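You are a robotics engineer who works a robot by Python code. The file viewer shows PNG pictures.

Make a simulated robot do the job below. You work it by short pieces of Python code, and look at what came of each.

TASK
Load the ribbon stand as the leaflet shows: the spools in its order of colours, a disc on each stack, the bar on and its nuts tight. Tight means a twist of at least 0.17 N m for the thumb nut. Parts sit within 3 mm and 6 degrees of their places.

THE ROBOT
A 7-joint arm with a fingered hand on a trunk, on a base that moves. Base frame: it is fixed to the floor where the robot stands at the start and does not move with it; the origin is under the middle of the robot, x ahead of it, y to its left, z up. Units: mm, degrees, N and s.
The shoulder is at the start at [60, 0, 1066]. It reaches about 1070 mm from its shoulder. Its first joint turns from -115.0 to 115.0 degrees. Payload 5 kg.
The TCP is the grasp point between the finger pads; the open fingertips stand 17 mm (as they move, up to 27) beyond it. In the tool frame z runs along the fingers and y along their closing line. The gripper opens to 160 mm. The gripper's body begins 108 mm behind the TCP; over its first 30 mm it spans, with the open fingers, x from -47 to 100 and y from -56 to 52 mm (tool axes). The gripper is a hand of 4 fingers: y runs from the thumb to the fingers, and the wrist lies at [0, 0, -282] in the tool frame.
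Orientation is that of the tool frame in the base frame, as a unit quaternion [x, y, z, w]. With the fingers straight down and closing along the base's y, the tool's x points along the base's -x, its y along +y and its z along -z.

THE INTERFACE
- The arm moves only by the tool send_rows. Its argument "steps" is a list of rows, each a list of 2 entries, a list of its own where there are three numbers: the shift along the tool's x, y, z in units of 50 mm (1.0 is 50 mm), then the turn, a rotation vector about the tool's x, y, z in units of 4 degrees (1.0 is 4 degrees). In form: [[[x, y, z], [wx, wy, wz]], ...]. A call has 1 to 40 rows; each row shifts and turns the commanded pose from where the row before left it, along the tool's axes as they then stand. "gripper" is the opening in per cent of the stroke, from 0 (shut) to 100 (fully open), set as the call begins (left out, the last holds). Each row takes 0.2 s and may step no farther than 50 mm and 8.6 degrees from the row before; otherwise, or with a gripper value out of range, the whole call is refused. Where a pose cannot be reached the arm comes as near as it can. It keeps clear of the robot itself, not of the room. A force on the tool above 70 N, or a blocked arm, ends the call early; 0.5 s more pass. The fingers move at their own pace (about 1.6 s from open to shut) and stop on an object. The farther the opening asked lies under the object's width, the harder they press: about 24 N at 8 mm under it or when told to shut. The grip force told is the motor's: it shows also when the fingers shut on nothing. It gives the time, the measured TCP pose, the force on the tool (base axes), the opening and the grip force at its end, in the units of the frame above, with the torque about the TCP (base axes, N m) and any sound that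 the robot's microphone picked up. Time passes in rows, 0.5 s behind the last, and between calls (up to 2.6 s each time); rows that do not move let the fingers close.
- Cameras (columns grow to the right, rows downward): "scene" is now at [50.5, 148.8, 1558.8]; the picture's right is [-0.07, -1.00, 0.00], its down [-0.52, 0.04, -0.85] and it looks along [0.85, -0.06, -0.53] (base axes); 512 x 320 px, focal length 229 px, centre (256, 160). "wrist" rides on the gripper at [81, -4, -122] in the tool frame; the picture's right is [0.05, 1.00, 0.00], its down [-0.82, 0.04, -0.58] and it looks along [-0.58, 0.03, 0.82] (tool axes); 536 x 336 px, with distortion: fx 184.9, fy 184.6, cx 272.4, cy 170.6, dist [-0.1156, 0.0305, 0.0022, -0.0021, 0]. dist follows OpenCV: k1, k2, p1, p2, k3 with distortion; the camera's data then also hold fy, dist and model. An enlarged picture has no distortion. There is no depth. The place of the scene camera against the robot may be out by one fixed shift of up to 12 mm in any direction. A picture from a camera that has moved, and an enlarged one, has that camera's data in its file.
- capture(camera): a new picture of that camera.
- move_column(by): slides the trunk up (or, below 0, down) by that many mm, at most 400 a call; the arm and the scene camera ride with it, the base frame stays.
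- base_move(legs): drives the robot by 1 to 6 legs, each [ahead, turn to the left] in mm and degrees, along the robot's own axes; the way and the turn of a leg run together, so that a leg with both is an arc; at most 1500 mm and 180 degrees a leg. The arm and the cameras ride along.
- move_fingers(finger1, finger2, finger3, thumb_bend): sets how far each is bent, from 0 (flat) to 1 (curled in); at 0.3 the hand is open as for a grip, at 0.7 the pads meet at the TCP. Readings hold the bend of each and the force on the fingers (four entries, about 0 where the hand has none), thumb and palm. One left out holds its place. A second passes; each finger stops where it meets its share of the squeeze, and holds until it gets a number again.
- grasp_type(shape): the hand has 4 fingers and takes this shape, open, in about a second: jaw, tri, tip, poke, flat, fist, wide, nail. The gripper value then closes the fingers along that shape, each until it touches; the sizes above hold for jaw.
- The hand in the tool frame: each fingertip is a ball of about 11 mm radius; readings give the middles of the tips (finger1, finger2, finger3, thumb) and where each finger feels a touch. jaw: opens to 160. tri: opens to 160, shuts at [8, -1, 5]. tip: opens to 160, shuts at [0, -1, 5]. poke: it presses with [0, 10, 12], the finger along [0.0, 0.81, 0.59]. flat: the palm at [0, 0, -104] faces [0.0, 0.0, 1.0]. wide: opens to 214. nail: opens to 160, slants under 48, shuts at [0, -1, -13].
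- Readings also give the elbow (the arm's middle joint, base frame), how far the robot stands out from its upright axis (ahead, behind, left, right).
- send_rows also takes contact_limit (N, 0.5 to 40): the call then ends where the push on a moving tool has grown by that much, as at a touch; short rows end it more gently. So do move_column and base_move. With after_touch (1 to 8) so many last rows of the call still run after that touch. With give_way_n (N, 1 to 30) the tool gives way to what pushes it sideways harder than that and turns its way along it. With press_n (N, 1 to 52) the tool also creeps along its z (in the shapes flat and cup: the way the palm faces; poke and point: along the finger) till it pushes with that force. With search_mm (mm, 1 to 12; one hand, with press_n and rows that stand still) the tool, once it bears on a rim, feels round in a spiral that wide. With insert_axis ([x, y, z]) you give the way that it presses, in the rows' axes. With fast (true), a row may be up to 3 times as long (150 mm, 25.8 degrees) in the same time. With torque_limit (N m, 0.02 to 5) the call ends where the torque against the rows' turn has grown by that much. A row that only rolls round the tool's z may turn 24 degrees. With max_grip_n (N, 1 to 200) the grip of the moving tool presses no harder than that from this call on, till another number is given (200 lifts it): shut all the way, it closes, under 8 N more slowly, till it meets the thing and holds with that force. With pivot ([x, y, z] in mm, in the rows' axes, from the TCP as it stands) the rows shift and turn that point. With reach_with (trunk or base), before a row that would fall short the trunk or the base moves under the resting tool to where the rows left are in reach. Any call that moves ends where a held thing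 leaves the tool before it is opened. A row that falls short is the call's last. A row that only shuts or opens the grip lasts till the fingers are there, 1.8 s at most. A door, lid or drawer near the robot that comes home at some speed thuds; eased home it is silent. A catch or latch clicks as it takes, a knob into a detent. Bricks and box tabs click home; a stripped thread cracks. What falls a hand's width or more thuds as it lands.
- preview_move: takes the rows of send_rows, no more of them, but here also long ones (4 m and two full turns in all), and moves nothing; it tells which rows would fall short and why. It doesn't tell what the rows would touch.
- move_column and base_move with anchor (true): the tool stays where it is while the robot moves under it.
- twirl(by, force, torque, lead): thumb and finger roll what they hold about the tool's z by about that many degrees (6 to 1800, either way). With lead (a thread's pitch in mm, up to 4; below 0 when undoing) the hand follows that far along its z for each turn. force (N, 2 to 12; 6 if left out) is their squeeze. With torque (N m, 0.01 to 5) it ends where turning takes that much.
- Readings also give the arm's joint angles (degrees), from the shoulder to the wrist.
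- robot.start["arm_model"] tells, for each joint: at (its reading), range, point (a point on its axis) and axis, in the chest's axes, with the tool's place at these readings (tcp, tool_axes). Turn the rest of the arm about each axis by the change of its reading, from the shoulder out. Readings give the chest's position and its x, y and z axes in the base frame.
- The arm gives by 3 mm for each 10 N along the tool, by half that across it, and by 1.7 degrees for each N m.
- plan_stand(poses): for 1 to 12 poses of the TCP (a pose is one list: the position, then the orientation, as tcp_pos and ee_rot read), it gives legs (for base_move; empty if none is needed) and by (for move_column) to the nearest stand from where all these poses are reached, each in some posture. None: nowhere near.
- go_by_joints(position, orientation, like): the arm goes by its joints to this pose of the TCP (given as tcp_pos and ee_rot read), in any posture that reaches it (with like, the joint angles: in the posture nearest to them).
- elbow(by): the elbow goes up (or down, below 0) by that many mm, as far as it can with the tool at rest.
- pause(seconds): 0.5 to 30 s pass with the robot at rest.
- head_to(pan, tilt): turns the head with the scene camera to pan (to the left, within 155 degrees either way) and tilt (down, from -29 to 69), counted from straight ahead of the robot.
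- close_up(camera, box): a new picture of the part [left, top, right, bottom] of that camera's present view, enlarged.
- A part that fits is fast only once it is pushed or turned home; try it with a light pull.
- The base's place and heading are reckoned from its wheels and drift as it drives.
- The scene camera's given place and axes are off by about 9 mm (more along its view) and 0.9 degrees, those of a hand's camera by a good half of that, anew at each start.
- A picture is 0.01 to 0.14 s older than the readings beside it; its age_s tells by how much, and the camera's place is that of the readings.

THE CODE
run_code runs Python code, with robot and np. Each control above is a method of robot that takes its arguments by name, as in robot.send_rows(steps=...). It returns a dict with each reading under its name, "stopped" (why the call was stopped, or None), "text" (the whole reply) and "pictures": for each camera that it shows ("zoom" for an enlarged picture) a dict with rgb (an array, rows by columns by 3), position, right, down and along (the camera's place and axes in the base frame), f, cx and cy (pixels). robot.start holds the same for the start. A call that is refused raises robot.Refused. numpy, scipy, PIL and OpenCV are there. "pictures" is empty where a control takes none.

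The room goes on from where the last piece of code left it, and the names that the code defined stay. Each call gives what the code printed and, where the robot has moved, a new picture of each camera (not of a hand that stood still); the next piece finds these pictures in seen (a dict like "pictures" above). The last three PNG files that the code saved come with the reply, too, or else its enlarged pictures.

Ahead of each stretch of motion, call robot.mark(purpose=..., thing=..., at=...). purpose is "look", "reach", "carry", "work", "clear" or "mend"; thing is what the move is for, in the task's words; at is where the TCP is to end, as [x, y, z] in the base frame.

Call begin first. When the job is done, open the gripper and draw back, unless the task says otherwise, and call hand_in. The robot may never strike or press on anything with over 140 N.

Request:
begin()

```text
The code runs in /workdir/runs/start0.
clock: 0.0
tcp_pos: [373.4, -268.1, 1063.7]
ee_rot: [0.0, 1.0, 0.0, 0.0]
wrist_force: [0.5, 0.0, 0.7]
wrist_torque: [0.0, 0.02, -0.01]
gripper_width: 160.2
gripper_force: 0.1
shape: jaw
bend: [0.3, 0.3, 0.3, 0.3]
finger forces: [0.0, 0.0, 0.0, 0.0, 0.0, 0.1]
fingertips: [[30.0, 89.5, 7.6], [0.2, 90.3, 6.8], [-29.6, 89.6, 7.3], [0.1, -92.2, 3.7]]
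joint angles: [32.3, -0.9, -8.1, 112.5, -23.3, 80.9, -153.5]
elbow: [87.8, -22.2, 1453.8]
trunk travel left (down, up): [-675.0, 315.0]
robot x, y, heading: [-3.0, 2.3, -0.1]
stands out: [439.0, 302.0, 345.0, 377.0]
chest position: [0.2, -0.1, 1066.4]
chest axes: [[1.0, 0.0, 0.0], [0.0, 1.0, 0.0], [0.0, 0.0, 1.0]]
head pan, tilt: [-4.0, 31.7]
at 0 s; pictures: scene, wrist
```

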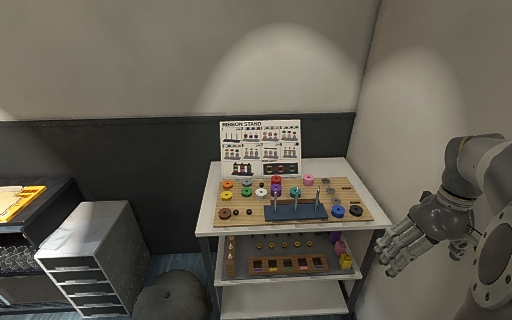

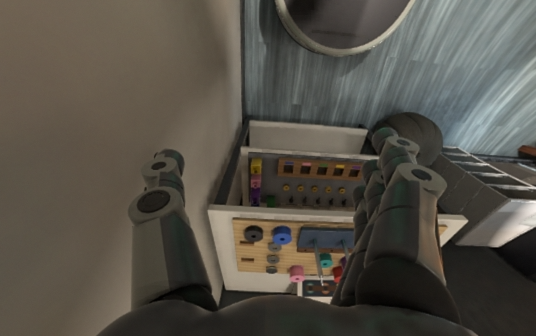

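```python
from PIL import Image
import cv2
print(robot.start.keys())
print(robot.start['arm_model'])
def save(p,name,scale=1):
    im=Image.fromarray(np.asarray(p['rgb']).astype(np.uint8))
    if scale!=1: im=im.resize((int(im.width*scale),int(im.height*scale)),Image.LANCZOS)
    im.save(name)
r=robot.close_up(camera='scene',box=[215,115,307,183]); p=r['pictures']['zoom']; print(p['rgb'].shape, {k:v for k,v in p.items() if k!='rgb'}); save(p,'a.png',2)
r=robot.close_up(camera='scene',box=[200,160,390,240]); p=r['pictures']['zoom']; print(p['rgb'].shape); save(p,'b.png',2)
print(r['text'])
```

```text
dict_keys(['stopped', 'text', 'clock', 'tcp_pos', 'ee_rot', 'wrist_force', 'wrist_torque', 'gripper_width', 'gripper_force', 'shape', 'bend', 'finger forces', 'fingertips', 'joint angles', 'elbow', 'trunk travel left (down, up)', 'robot x, y, heading', 'stands out', 'chest position', 'chest axes', 'head pan, tilt', 'pictures', 'arm_model'])
{'at': [32.34, -0.95, -8.11, 112.55, -23.25, 80.93, -153.5], 'range': [[-112.0, 112.0], [-18.0, 155.0], [-147.0, 147.0], [2.0, 147.0], [-164.0, 164.0], [-164.0, 164.0], [-172.0, 172.0]], 'point': [[60.0, 0.0, -99.9], [60.0, 0.0, 0.1], [58.3, 1.0, 116.1], [84.6, -22.2, 387.5], [184.8, -107.5, 378.0], [374.1, -268.5, 279.5], [374.1, -268.5, 209.5]], 'axis': [[0.0, 0.0, -1.0], [0.5349, 0.8449, 0.0], [-0.014, 0.0089, 0.9999], [0.6487, 0.7611, 0.0023], [0.7082, -0.6024, -0.3682], [0.7749, 0.3864, -0.5002], [0.0, -0.0001, -1.0]], 'slides': [False, False, False, False, False, False, False], 'tcp': [374.1, -268.6, -2.2], 'tool_axes': [[-1.0, 0.0, 0.0], [0.0, 1.0, -0.0001], [0.0, -0.0001, -1.0]]}
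(320, 512, 3) {'position': array([  50.5,  148.8, 1558.8]), 'right': array([-0.0699, -0.9976,  0.    ]), 'down': array([-0.5241,  0.0367, -0.8508]), 'along': array([ 0.8488, -0.0595, -0.5254]), 'f': 1079.2, 'cx': 232.5, 'cy': 211.8, 'age_s': 0.032}
(320, 512, 3)
2.70 times; it has an f, cx and cy of its own
at 0 s; pictures: a.png, b.png
```

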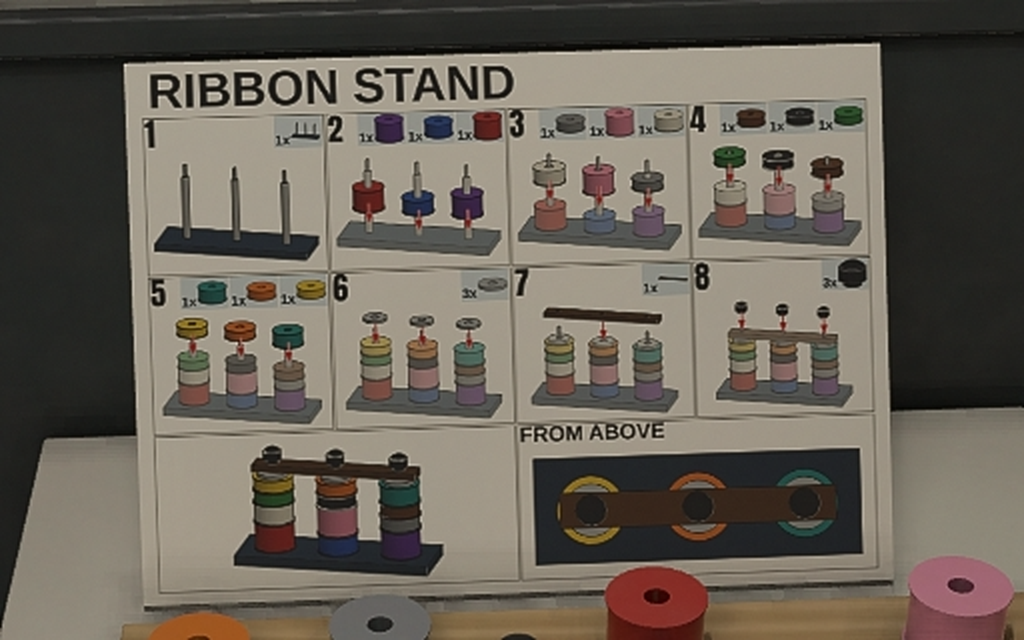

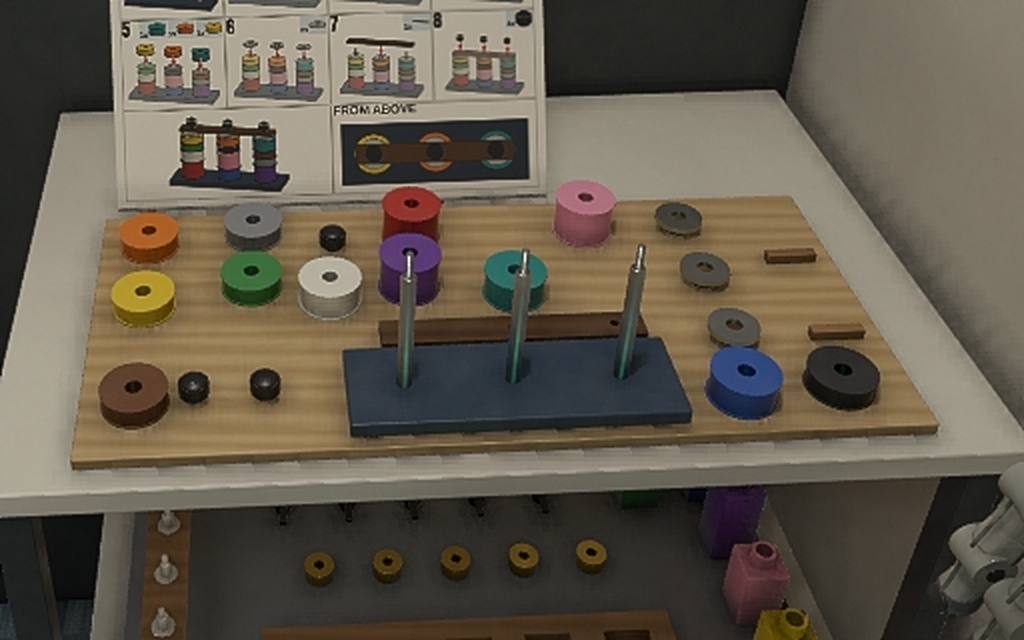

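```python
def zoom(box,name,cam='scene',s=2):
    r=robot.close_up(camera=cam,box=box); p=r['pictures']['zoom']; save(p,name,s); return p
z1=zoom([218,119,266,149],'a.png')
z2=zoom([258,118,306,148],'b.png')
z3=zoom([218,140,306,182],'c.png')
print(z1['f'])
```

```text
2446.1
at 0 s; pictures: a.png, b.png, c.png
```

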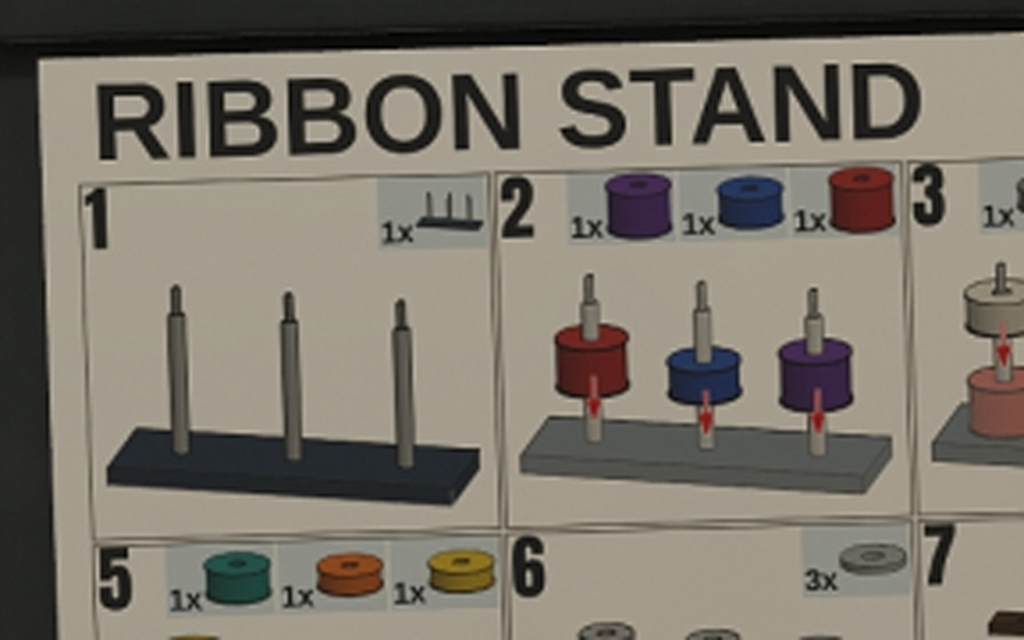

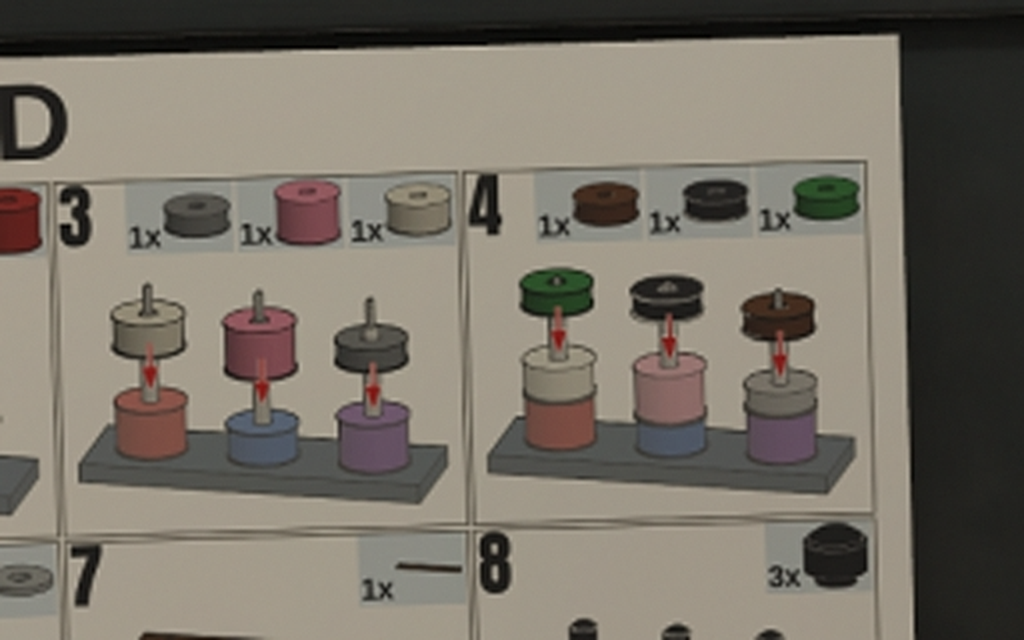

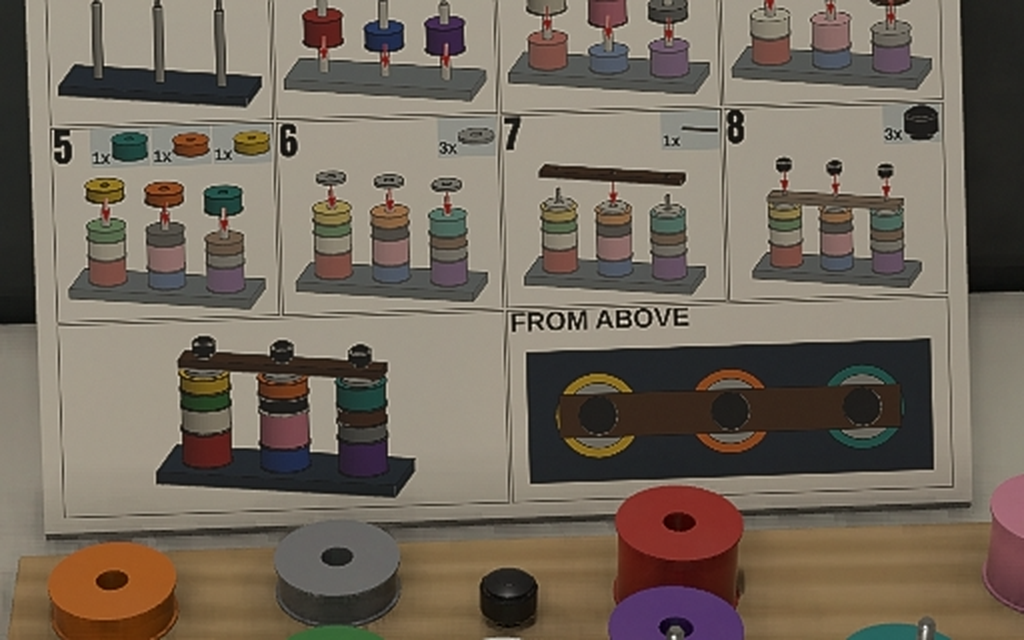

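```python
zl=zoom([212,172,292,226],'a.png')
zm=zoom([256,172,336,226],'b.png')
zr=zoom([300,172,380,226],'c.png')
```

```text
at 0 s; pictures: a.png, b.png, c.png
```

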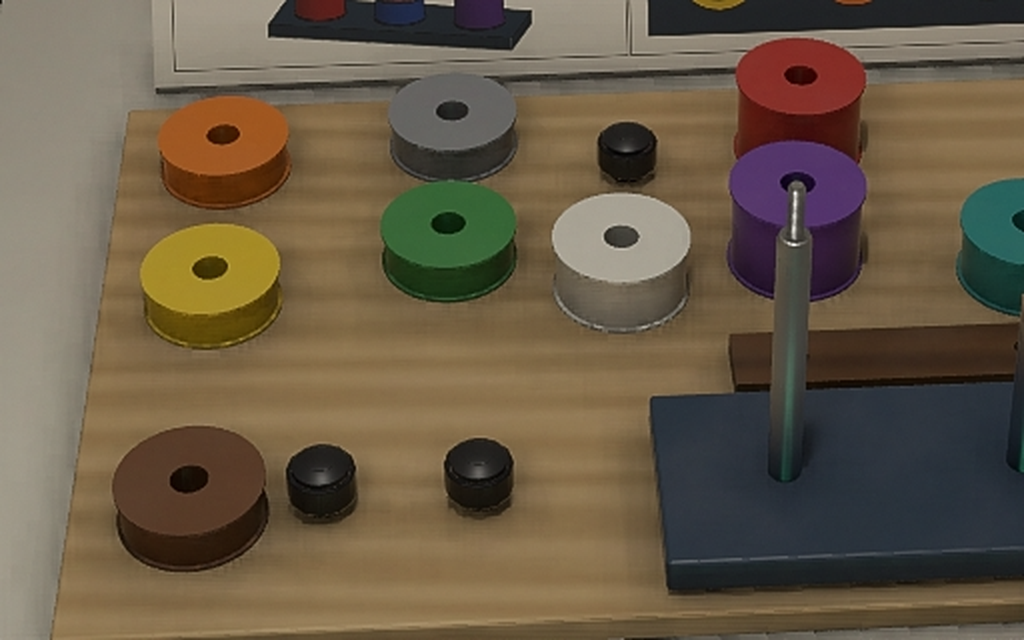

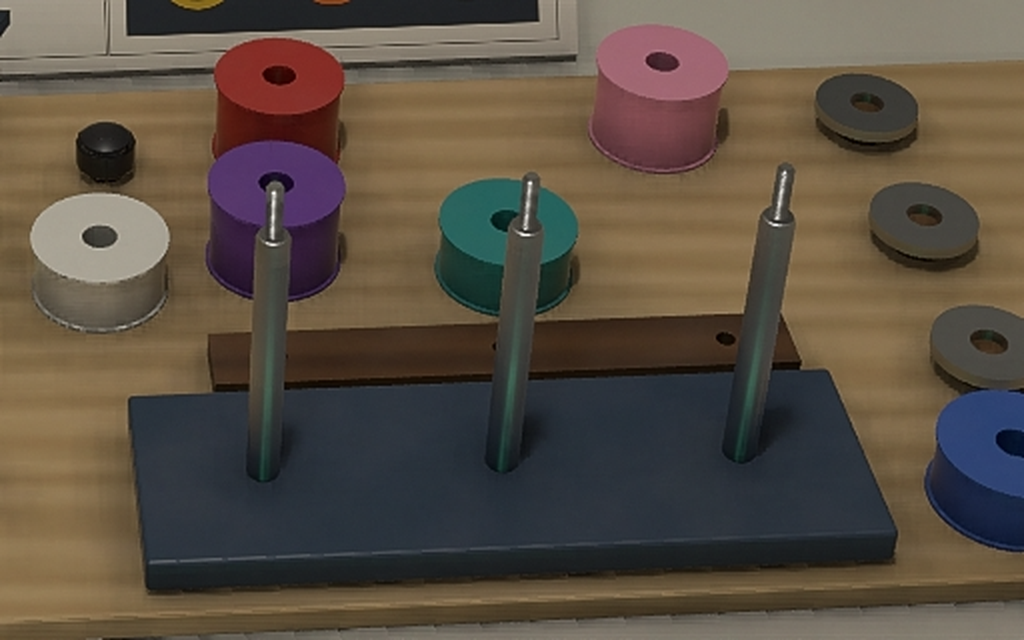

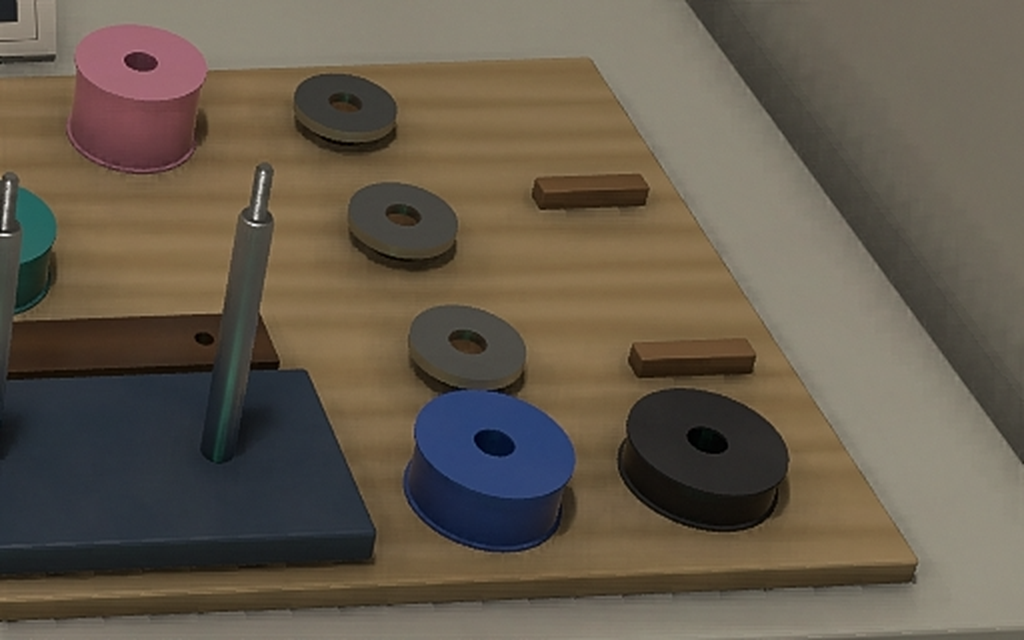

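```python
w0=zoom([220,205,370,300],'a.png',cam='wrist')
print({k:v for k,v in w0.items() if k!='rgb'}, w0['rgb'].shape)
pw=robot.start['pictures']['wrist']; print({k:v for k,v in pw.items() if k!='rgb'})
ps=robot.start['pictures']['scene']; print({k:v for k,v in ps.items() if k!='rgb'})
save(ps,'b.png',2); save(pw,'c.png',2)
for z in (zl,zm,zr): print(z['f'],z['cx'],z['cy'])
```

```text
{'position': array([ 293.3, -272.1, 1184.7]), 'right': array([-0.0518,  0.9987, -0.    ]), 'down': array([0.815 , 0.0423, 0.578 ]), 'along': array([ 0.5772,  0.0299, -0.8161]), 'f': 580.5, 'cx': 187.7, 'cy': -109.0, 'age_s': 0.035} (332, 536, 3)
{'position': array([ 293.3, -272.1, 1184.7]), 'right': array([-0.0518,  0.9987, -0.    ]), 'down': array([0.815 , 0.0423, 0.578 ]), 'along': array([ 0.5772,  0.0299, -0.8161]), 'f': 184.9, 'cx': 272.4, 'cy': 170.6, 'fy': 184.6, 'dist': array([-0.1156,  0.0305,  0.0022, -0.0021,  0.    ]), 'model': 'radial', 'age_s': 0.035}
{'position': array([  50.5,  148.8, 1558.8]), 'right': array([-0.0699, -0.9976,  0.    ]), 'down': array([-0.5241,  0.0367, -0.8508]), 'along': array([ 0.8488, -0.0595, -0.5254]), 'f': 229.3, 'cx': 256.0, 'cy': 160.0, 'age_s': 0.032}
1358.9 279.7 -71.1
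1358.9 19.0 -71.1
1358.9 -241.8 -71.1
at 0 s; pictures: a.png, b.png, c.png
```

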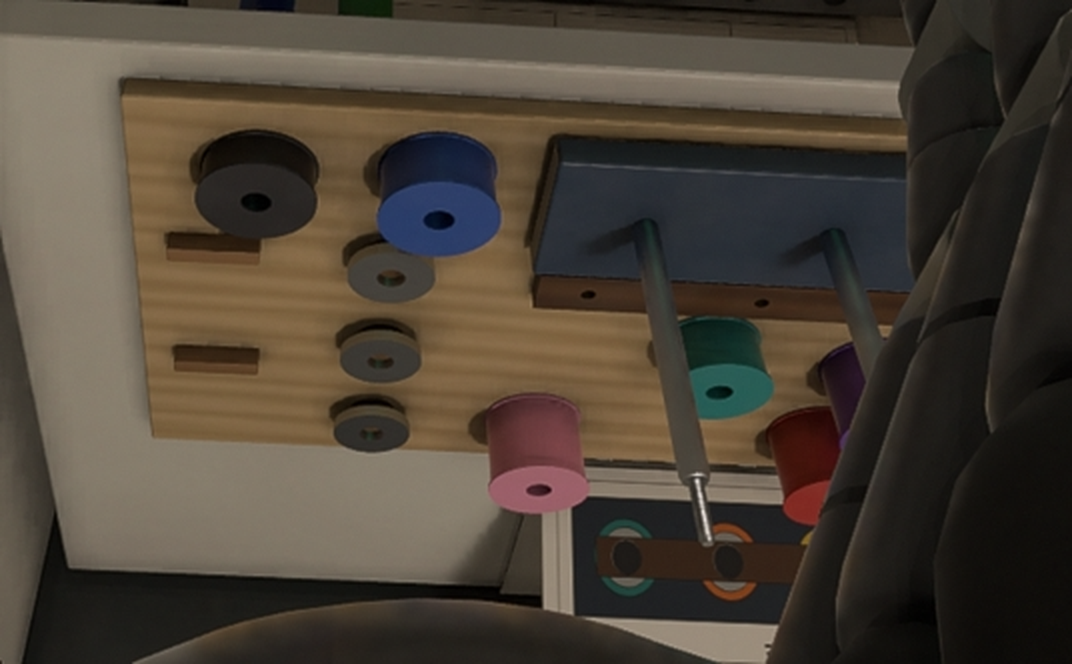

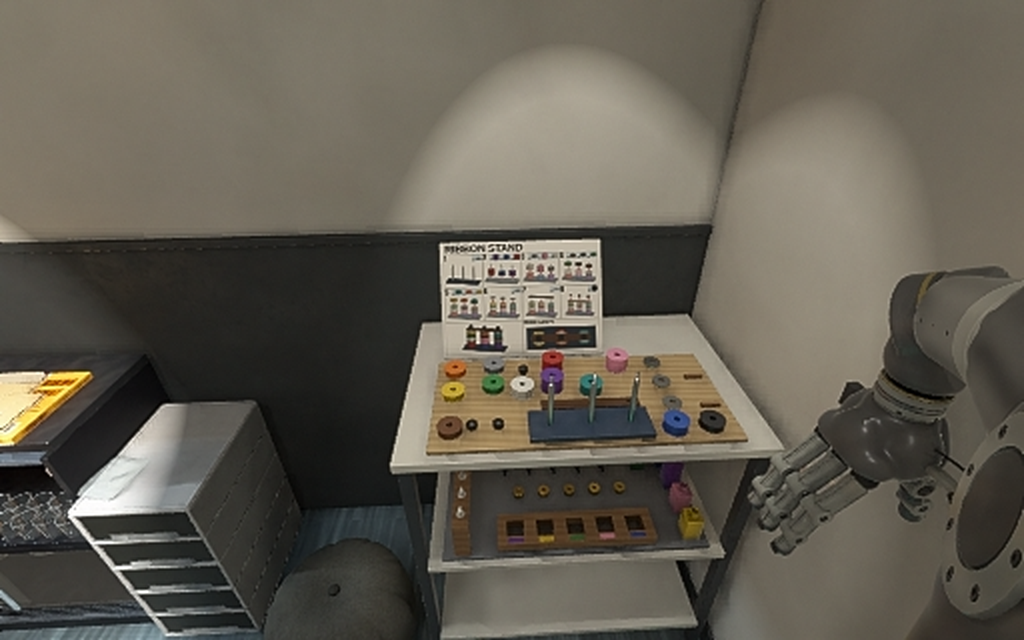

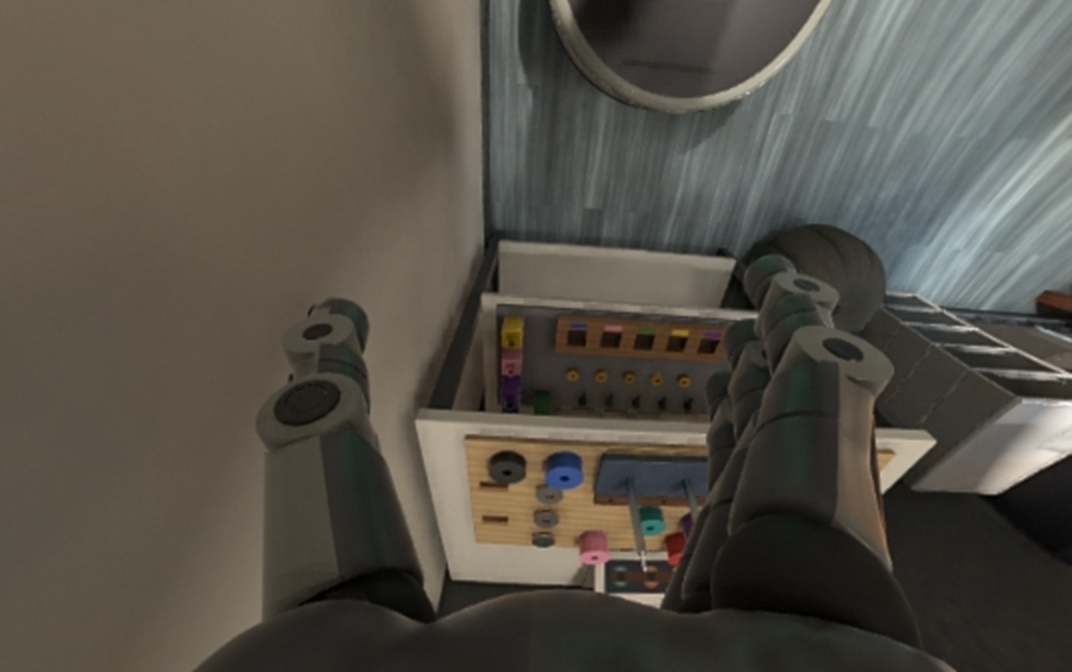

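```python
def ray(p,u,v):
    x=(u-p['cx'])/p['f']; y=(v-p['cy'])/p.get('fy',p['f'])
    if 'dist' in p and p['dist'] is not None:
        q=cv2.undistortPoints(np.array([[[u,v]]],float),np.array([[p['f'],0,p['cx']],[0,p['fy'],p['cy']],[0,0,1]]),np.array(p['dist'],float))
        x,y=q[0,0]
    d=np.array(p['along'])+x*np.array(p['right'])+y*np.array(p['down'])
    return np.array(p['position'],float),d/np.linalg.norm(d)
def tri(rays):
    A=np.zeros((3,3));b=np.zeros(3)
    for o,d in rays:
        M=np.eye(3)-np.outer(d,d);A+=M;b+=M@o
    X=np.linalg.solve(A,b)
    return X,[np.linalg.norm((np.eye(3)-np.outer(d,d))@(X-o)) for o,d in rays]
def onz(p,u,v,z):
    o,d=ray(p,u,v); return o+d*(z-o[2])/d[2]
np.set_printoptions(precision=1,suppress=True,linewidth=150)
pairs={'black':((zr,707,439),(256,201)),'blue':((zr,494,442),(438,219)),'d1':((zr,468,341),(391,277)),'d2':((zr,402,214),(380,360)),'d3':((zr,345,101),(371,433)),'pink':((zr,141,61),(538,489)),
'pinRtop':((zr,264,166),(708,543)),'pinRbase':((zr,217,453),(646,226)),'matFR':((zr,915,564),(122,93)),'matBR':((zr,590,58),(153,437)),'barhole':((zr,204,339),(588,294)),'teal':((zm,508,220),(719,392)),'pinMbase':((zm,502,462),(833,236))}
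for k,((z,u,v),(a,b)) in pairs.items():
    X,e=tri([ray(z,u/2,v/2),ray(w0,a/2,b/2)]); print(k,X,np.round(e,1))
```

```text
black [ 698.4 -299.5  906.7] [2.4 2.4]
blue [ 700.7 -226.5  909.4] [1.3 1.3]
d1 [ 761.1 -241.9  898.6] [2.1 2.1]
d2 [ 833.3 -243.2  897.2] [2.8 2.8]
d3 [ 903.9 -244.3  897.5] [3.3 3.3]
pink [ 909.7 -160.2  918.6] [2.2 2.2]
pinRtop [ 722.1 -138.4 1015. ] [1.3 1.3]
pinRbase [ 715.4 -137.8  898.1] [0.1 0.1]
matFR [ 650.3 -350.8  894.5] [1.9 1.9]
matBR [ 934.3 -358.7  889.5] [5. 5.]
barhole [ 777.1 -151.7  892.6] [0.7 0.7]
teal [833.2 -82.9 906. ] [0.7 0.7]
pinMbase [719.7 -57.2 896.2] [0.9 0.9]
at 0 s; pictures: none, as the robot has not moved
```

```python
from scipy.spatial.transform import Rotation as Rot
pts={'orange':(zl,223,134,903),'yellow':(zl,210,267,903),'brown':(zl,189,479,904),'grey':(zl,452,110,904),'green':(zl,448,222,903),'white':(zl,621,236,911),'red':(zl,800,75,920),'purple':(zl,797,182,920),
'nut1':(zl,321,465,905),'nut2':(zl,479,458,905),'nut3':(zl,627,137,905),'pinLbase':(zl,786,472,898),'pinMbase':(zm,502,462,898),'pinRbase':(zm,740,453,898),'barL_back':(zm,208,335,894),'barL_front':(zm,215,387,894),'barR_back':(zm,782,313,894),'barR_front':(zm,801,363,894),
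'baseBL':(zm,129,397,898),'baseBR':(zm,829,370,898),'baseFL':(zm,146,564,898),'baseFR':(zm,895,532,898),'teal':(zm,508,220,908),'pink':(zr,141,61,920),'blue':(zr,494,442,909),'black':(zr,707,439,902)}
for k,(z,u,v,h) in pts.items(): print(k,onz(z,u/2,v/2,h))
print('table front', onz(ps,391/2,465/2,880), onz(ps,783/2,447/2,880),'back',onz(ps,422/2,323/2,880),onz(ps,688/2,314/2,880))
print('wall floor', onz(pw,487/2,20/2,0),onz(pw,487/2,200/2,0))
print('base ring',[onz(pw,u/2,v/2,300) for u,v in [(552,5),(690,112),(828,5)]])
def Ryaw(yaw):  # yaw about base z from the default hand-down pose
    return Rot.from_euler('z',yaw,degrees=True)*Rot.from_quat([0,1,0,0])
for yaw in (-90,0,90):
    q=list(Ryaw(yaw).as_quat())
    poses=[[910,-244,895]+q,[700,-300,895]+q,[905,200,895]+q,[720,200,895]+q,[718,-57,1060]+q,[910,200,1060]+q]
    r=robot.plan_stand(poses=poses); print(yaw,r['text'])
zh=zoom([365,130,512,300],'a.png')
```

```text
orange [912.4 221.4 903. ]
yellow [832.1 223.3 903. ]
brown [722.3 226.  904. ]
grey [920.5 130.7 904. ]
green [852.  134.8 903. ]
white [829.6  71.3 911. ]
red [912.5  -7.2 920. ]
purple [845.5   3.8 920. ]
nut1 [724.7 181.9 905. ]
nut2 [724.3 128.7 905. ]
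nut3 [896.8  62.9 905. ]
pinLbase [717.6  25.1 898. ]
pinMbase [716.7 -56.2 898. ]
pinRbase [ 715.2 -138.2  898. ]
barL_back [791.8  35.1 894. ]
barL_front [764.5  35.9 894. ]
barR_back [ 788.9 -176.1  894. ]
barR_front [ 762.2 -174.8  894. ]
baseBL [757.3  67.3 898. ]
baseBR [ 753.6 -181.7  898. ]
baseFL [678.9  69.5 898. ]
baseFR [ 675.7 -178.7  898. ]
teal [831.8 -82.6 908. ]
pink [ 911.1 -161.4  920. ]
blue [ 702.8 -227.8  909. ]
black [ 706.1 -305.   902. ]
table front [649.9 332.8 880. ] [ 641.3 -421.   880. ] back [1148.8  323.3  880. ] [1144.5 -435.7  880. ]
wall floor [ 127.9 -427.1    0. ] [ 596.7 -437.7    0. ]
base ring [array([ 140.2, -265. ,  300. ]), array([303.1,  39.2, 300. ]), array([ 97.7, 263.8, 300. ])]
-90 legs: [[300.0, 0.0]]
by: 100.0
0 legs: [[300.0, 0.0]]
by: 100.0
90 legs: [[300.0, 0.0]]
by: 100.0
at 0 s; pictures: scene, wrist, a.png
```

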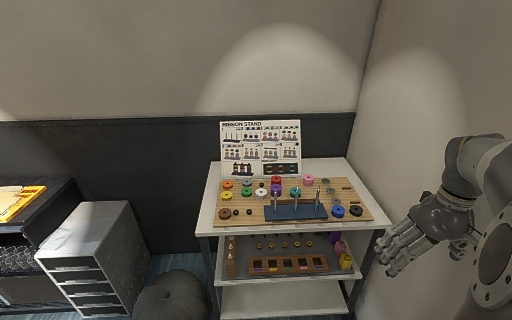

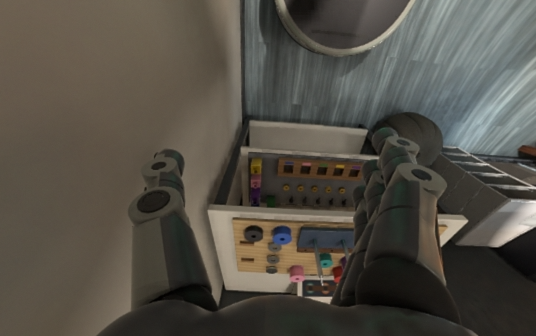

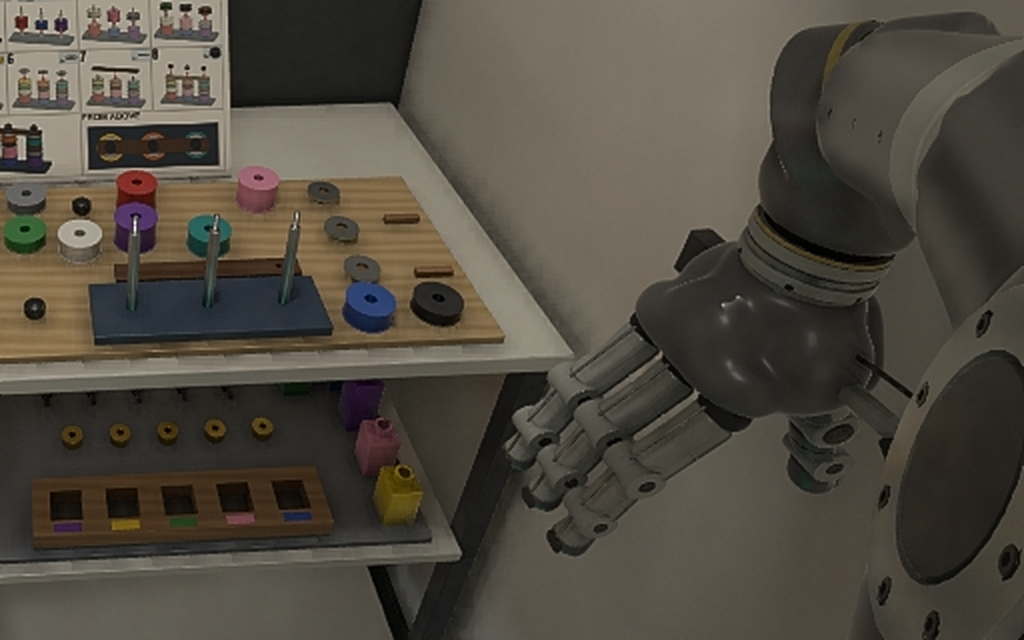

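```python
from scipy.optimize import least_squares
AM=robot.start['arm_model']
Q0=np.array(AM['at']);RNG=np.array(AM['range']);PT=np.array(AM['point']);AX=np.array(AM['axis']);AX=AX/np.linalg.norm(AX,axis=1)[:,None]
TCP0=np.array(AM['tcp']);RT0=np.array(AM['tool_axes']).T
def fk(q,full=False):
    R=np.eye(3);t=np.zeros(3);P=[]
    for i in range(7):
        P.append(R@PT[i]+t)
        Ri=Rot.from_rotvec(AX[i]*np.radians(q[i]-Q0[i])).as_matrix()
        t=R@(PT[i]-Ri@PT[i])+t;R=R@Ri
    if full: return R@TCP0+t,R@RT0,P
    return R@TCP0+t,R@RT0
def ik(p,R,chest,q0):
    def f(q):
        a,b=fk(q)
        return np.r_[a+chest-p,300*Rot.from_matrix(b@R.T).as_rotvec(),0.01*(q-q0)]
    s=least_squares(f,np.clip(q0,RNG[:,0]+.1,RNG[:,1]-.1),bounds=(RNG[:,0],RNG[:,1]))
    return s.x,np.linalg.norm(s.fun[:6])
for d,up in ((220,0),(260,0),(260,100)):
  chest=np.array([d,0,1066+up]); print('---',d,up)
  for yaw in (-90,0,90):
    q=Q0.copy()
    for y in np.linspace(0,yaw,4): q,e=ik(np.array([718,-57,1060]),Ryaw(y).as_matrix(),chest,q)
    for p in ([718,-57,1060],[718,25,915],[910,-244,895],[700,-300,895],[912,221,895],[720,226,895]):
        qq,e=ik(np.array(p),Ryaw(yaw).as_matrix(),chest,q); print(yaw,p,qq.round(0),round(e,1))
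```

```text
--- 220 0
-90 [718, -57, 1060] [ 12.   3.   4. 108. -23.  81. -30.] 0.0
-90 [718, 25, 915] [  4.  13.   8. 120. -17.  55.  -9.] 0.0
-90 [910, -244, 895] [ 23.  45.   2.  70. -23.  76. -42.] 0.0
-90 [700, -300, 895] [ 35.  24.  -1. 107. -15.  57. -51.] 0.0
-90 [912, 221, 895] [-16.  45.   5.  72. -25.  75.   0.] 0.0
-90 [720, 226, 895] [-18.  22.  11. 111. -20.  56.  17.] 0.0
0 [718, -57, 1060] [  14.    3.    7.  108.  -24.   81. -120.] 0.0
0 [718, 25, 915] [  6.  13.  10. 120. -18.  55. -99.] 0.0
0 [910, -244, 895] [  24.   46.    4.   70.  -25.   76. -131.] 0.0
0 [700, -300, 895] [  37.   24.    1.  107.  -16.   57. -140.] 0.0
0 [912, 221, 895] [-15.  45.   7.  72. -26.  75. -89.] 0.0
0 [720, 226, 895] [-16.  22.  13. 111. -22.  56. -72.] 0.0
90 [718, -57, 1060] [  74.   56.  109.  111.  -90.  112. -172.] 15.4
90 [718, 25, 915] [  61.   67.   97.  120.  -98.  102. -153.] 0.0
90 [910, -244, 895] [  61.   59.   70.   91.  -90.   79. -172.] 79.2
90 [700, -300, 895] [  92.   53.   80.  119.  -90.   75. -172.] 70.4
90 [912, 221, 895] [  17.   74.   83.   72. -107.  108. -161.] 0.0
90 [720, 226, 895] [  31.   71.   92.  111. -103.  103. -132.] 0.0
--- 260 0
-90 [718, -57, 1060] [ 19.  -2.  11. 115. -22.  80. -31.] 0.0
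-90 [718, 25, 915] [ 11.   8.  15. 127. -17.  53.  -8.] 0.0
-90 [910, -244, 895] [ 27.  40.   6.  80. -24.  71. -39.] 0.0
-90 [700, -300, 895] [ 41.  20.   3. 113. -16.  55. -52.] 0.0
-90 [912, 221, 895] [-14.  39.  10.  82. -27.  70.   6.] 0.0
-90 [720, 226, 895] [-13.  18.  19. 117. -22.  53.  22.] 0.0
0 [718, -57, 1060] [  17.   -2.    9.  115.  -22.   80. -121.] 0.0
0 [718, 25, 915] [  9.   8.  13. 127. -17.  53. -98.] 0.0
0 [910, -244, 895] [  26.   40.    5.   80.  -23.   71. -130.] 0.0
0 [700, -300, 895] [  39.   20.    1.  113.  -15.   55. -142.] 0.0
0 [912, 221, 895] [-15.  39.   9.  82. -26.  70. -85.] 0.0
0 [720, 226, 895] [-14.  18.  17. 117. -21.  53. -68.] 0.0
90 [718, -57, 1060] [ -81.  -18.  -70.  121.  -49.   77. -172.] 64.4
90 [718, 25, 915] [-112.  -18. -102.  129.  -38.   56. -170.] 14.1
90 [910, -244, 895] [-112.  -18. -126.  121.  -49.   38. -172.] 162.5
90 [700, -300, 895] [-103.  -18. -129.  131.  -58.   38. -172.] 101.0
90 [912, 221, 895] [ -11.   40.   15.   82.  -30.   71. -172.] 0.0
90 [720, 226, 895] [ -47.   18.  -20.  117.   -6.   53. -172.] 0.0
--- 260 100
-90 [718, -57, 1060] [ 11.   4.   3. 124. -17.  62. -25.] 0.0
-90 [718, 25, 915] [ -0.  20.   4. 130. -11.  35.  -3.] 0.0
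-90 [910, -244, 895] [ 23.  47.   1.  82. -17.  59. -37.] 0.0
-90 [700, -300, 895] [ 39.  30.   1. 115. -11.  40. -48.] 0.0
-90 [912, 221, 895] [-19.  47.   2.  84. -17.  58.   6.] 0.0
-90 [720, 226, 895] [-26.  28.   3. 120. -13.  37.  22.] 0.0
0 [718, -57, 1060] [  14.    4.    6.  124.  -17.   62. -114.] 0.0
0 [718, 25, 915] [  2.  20.   7. 130. -13.  35. -91.] 0.0
0 [910, -244, 895] [  25.   47.    4.   83.  -19.   59. -126.] 0.0
0 [700, -300, 895] [  41.   31.    3.  115.  -13.   40. -136.] 0.0
0 [912, 221, 895] [-18.  47.   4.  84. -20.  58. -82.] 0.0
0 [720, 226, 895] [-24.  28.   6. 120. -15.  37. -66.] 0.0
90 [718, -57, 1060] [  83.   35.   93.  124.  -61.   76. -172.] 0.0
90 [718, 25, 915] [  57.   47.   73.  130.  -79.   62. -140.] 0.0
90 [910, -244, 895] [  62.   64.   63.   94.  -90.   72. -172.] 49.4
90 [700, -300, 895] [  89.   54.   67.  122.  -90.   62. -172.] 40.4
90 [912, 221, 895] [  16.   66.   62.   84.  -84.   80. -147.] 0.0
90 [720, 226, 895] [  25.   56.   69.  120.  -84.   68. -117.] 0.0
at 0 s; pictures: none, as the robot has not moved
```

```python
robot.mark(purpose='reach',thing='ribbon stand and spools',at=[613,-268,1064])
r=robot.base_move(legs=[[240,0]]); print(r['text'])
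r=robot.head_to(pan=-14,tilt=50); print(r['text'])
```

```text
clock: 2.0
tcp_pos: [618.0, -266.8, 1062.6]
ee_rot: [-0.002, 1.0, -0.001, 0.0]
wrist_force: [0.8, 0.9, 0.1]
wrist_torque: [-0.01, 0.02, -0.03]
gripper_width: 160.2
gripper_force: 0.1
shape: jaw
bend: [0.3, 0.3, 0.3, 0.3]
finger forces: [0.1, 0.1, 0.0, 0.0, 0.0, 0.1]
fingertips: [[30.0, 89.5, 7.6], [0.2, 90.3, 6.8], [-29.6, 89.6, 7.3], [0.1, -92.2, 3.7]]
joint angles: [32.3, -0.9, -8.1, 112.5, -23.3, 80.9, -153.5]
elbow: [325.9, -23.5, 1453.0]
trunk travel left (down, up): [-675.0, 315.0]
robot x, y, heading: [239.9, 1.4, 0.1]
stands out: [439.0, 302.0, 345.0, 377.0]
chest position: [243.5, 0.8, 1065.9]
chest axes: [[1.0, 0.0027, -0.0003], [-0.0027, 1.0, 0.0001], [0.0003, 0.0, 1.0]]
head pan, tilt: [-4.0, 31.7]
clock: 3.2
tcp_pos: [618.7, -266.5, 1064.3]
ee_rot: [-0.001, 1.0, -0.001, 0.0]
wrist_force: [0.4, -0.6, 0.5]
wrist_torque: [-0.05, -0.01, 0.0]
gripper_width: 160.2
gripper_force: 0.1
shape: jaw
bend: [0.3, 0.3, 0.3, 0.3]
finger forces: [0.1, 0.1, 0.0, 0.1, 0.1, 0.0]
fingertips: [[30.0, 89.5, 7.6], [0.2, 90.3, 6.8], [-29.6, 89.6, 7.3], [0.1, -92.2, 3.7]]
joint angles: [32.3, -0.9, -8.1, 112.5, -23.3, 80.9, -153.5]
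elbow: [325.9, -23.5, 1453.0]
trunk travel left (down, up): [-675.0, 315.0]
robot x, y, heading: [239.6, 1.4, -0.0]
stands out: [439.0, 302.0, 345.0, 377.0]
chest position: [243.0, 0.9, 1065.9]
chest axes: [[1.0, 0.0025, 0.0], [-0.0025, 1.0, 0.0], [0.0, 0.0, 1.0]]
head pan, tilt: [-14.1, 49.9]
at 3 s; pictures: scene, wrist
```

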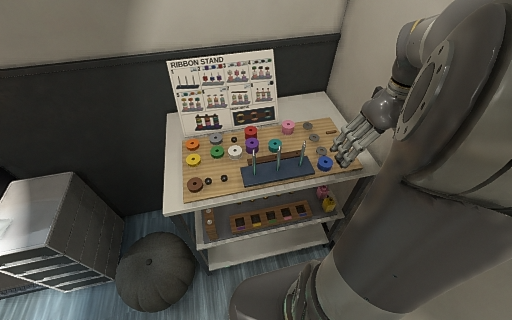

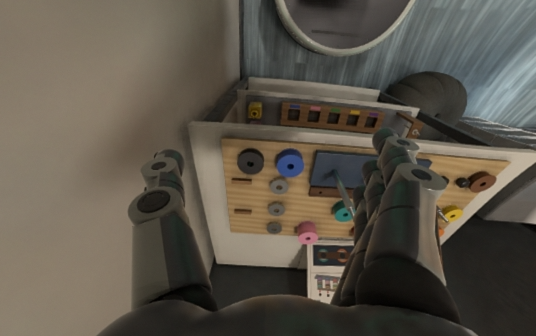

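```python
S1=seen['scene'];W1=seen['wrist']
print({k:v for k,v in S1.items() if k!='rgb'})
sl=zoom([178,126,266,196],'a.png')
sm=zoom([232,122,320,192],'b.png')
sr=zoom([270,114,358,180],'c.png')
for z in (sl,sm,sr): print({k:v for k,v in z.items() if k!='rgb'})
```

```text
{'position': array([ 273.2,  135.2, 1526.1]), 'right': array([-0.2, -1. ,  0. ]), 'down': array([-0.7,  0.2, -0.6]), 'along': array([ 0.6, -0.2, -0.8]), 'f': 229.3, 'cx': 256.0, 'cy': 160.0, 'age_s': 0.042}
{'position': array([ 273.2,  135.2, 1526.1]), 'right': array([-0.2, -1. ,  0. ]), 'down': array([-0.7,  0.2, -0.6]), 'along': array([ 0.6, -0.2, -0.8]), 'f': 1048.3, 'cx': 411.4, 'cy': 155.4, 'age_s': 0.042}
{'position': array([ 273.2,  135.2, 1526.1]), 'right': array([-0.2, -1. ,  0. ]), 'down': array([-0.7,  0.2, -0.6]), 'along': array([ 0.6, -0.2, -0.8]), 'f': 1048.3, 'cx': 164.6, 'cy': 173.7, 'age_s': 0.042}
{'position': array([ 273.2,  135.2, 1526.1]), 'right': array([-0.2, -1. ,  0. ]), 'down': array([-0.7,  0.2, -0.6]), 'along': array([ 0.6, -0.2, -0.8]), 'f': 1111.9, 'cx': -25.2, 'cy': 223.0, 'age_s': 0.042}
at 3 s; pictures: a.png, b.png, c.png
```

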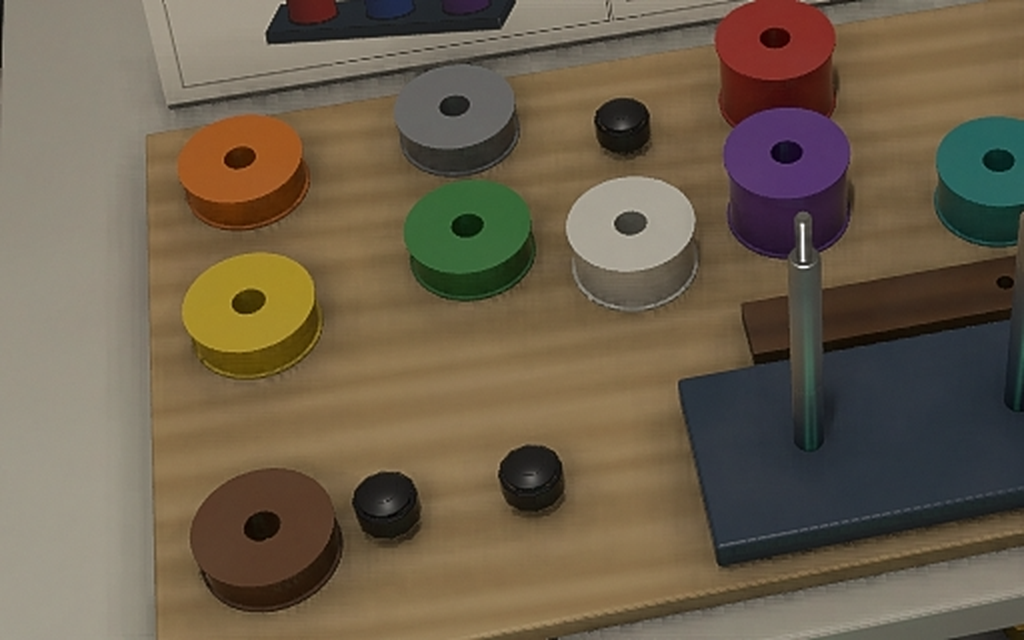

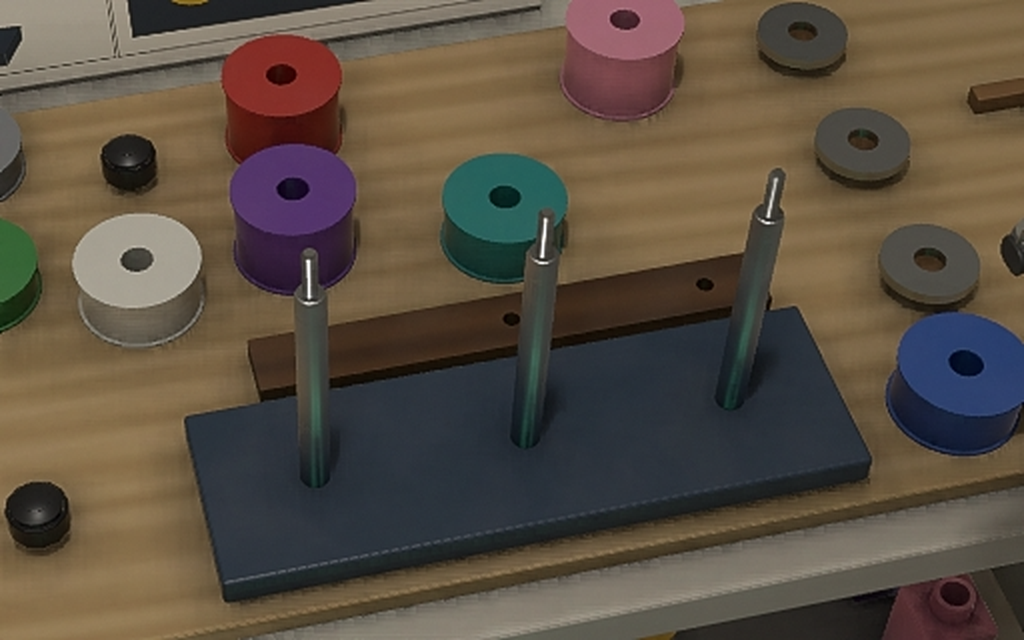

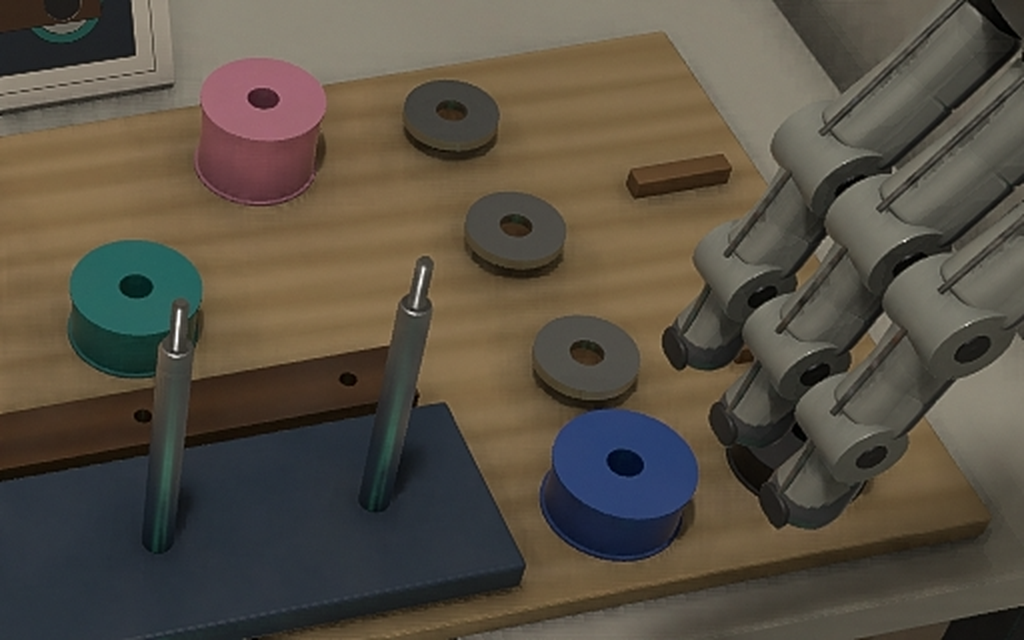

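```python
w1a=zoom([215,135,325,250],'a.png',cam='wrist')
w1b=zoom([290,140,380,250],'b.png',cam='wrist')
w1c=zoom([420,150,520,245],'c.png',cam='wrist')
for z in (w1a,w1b,w1c): print({k:v for k,v in z.items() if k!='rgb'})
```

```text
{'position': array([ 537. , -270.4, 1186.4]), 'right': array([-0.1,  1. ,  0. ]), 'down': array([0.8, 0. , 0.6]), 'along': array([ 0.6,  0. , -0.8]), 'f': 519.3, 'cx': 274.4, 'cy': 101.8, 'age_s': 0.045}
{'position': array([ 537. , -270.4, 1186.4]), 'right': array([-0.1,  1. ,  0. ]), 'down': array([0.8, 0. , 0.6]), 'along': array([ 0.6,  0. , -0.8]), 'f': 526.8, 'cx': 79.6, 'cy': 91.7, 'age_s': 0.045}
{'position': array([ 537. , -270.4, 1186.4]), 'right': array([-0.1,  1. ,  0. ]), 'down': array([0.8, 0. , 0.6]), 'along': array([ 0.6,  0. , -0.8]), 'f': 571.4, 'cx': -411.0, 'cy': 74.9, 'age_s': 0.045}
at 3 s; pictures: a.png, b.png, c.png
```

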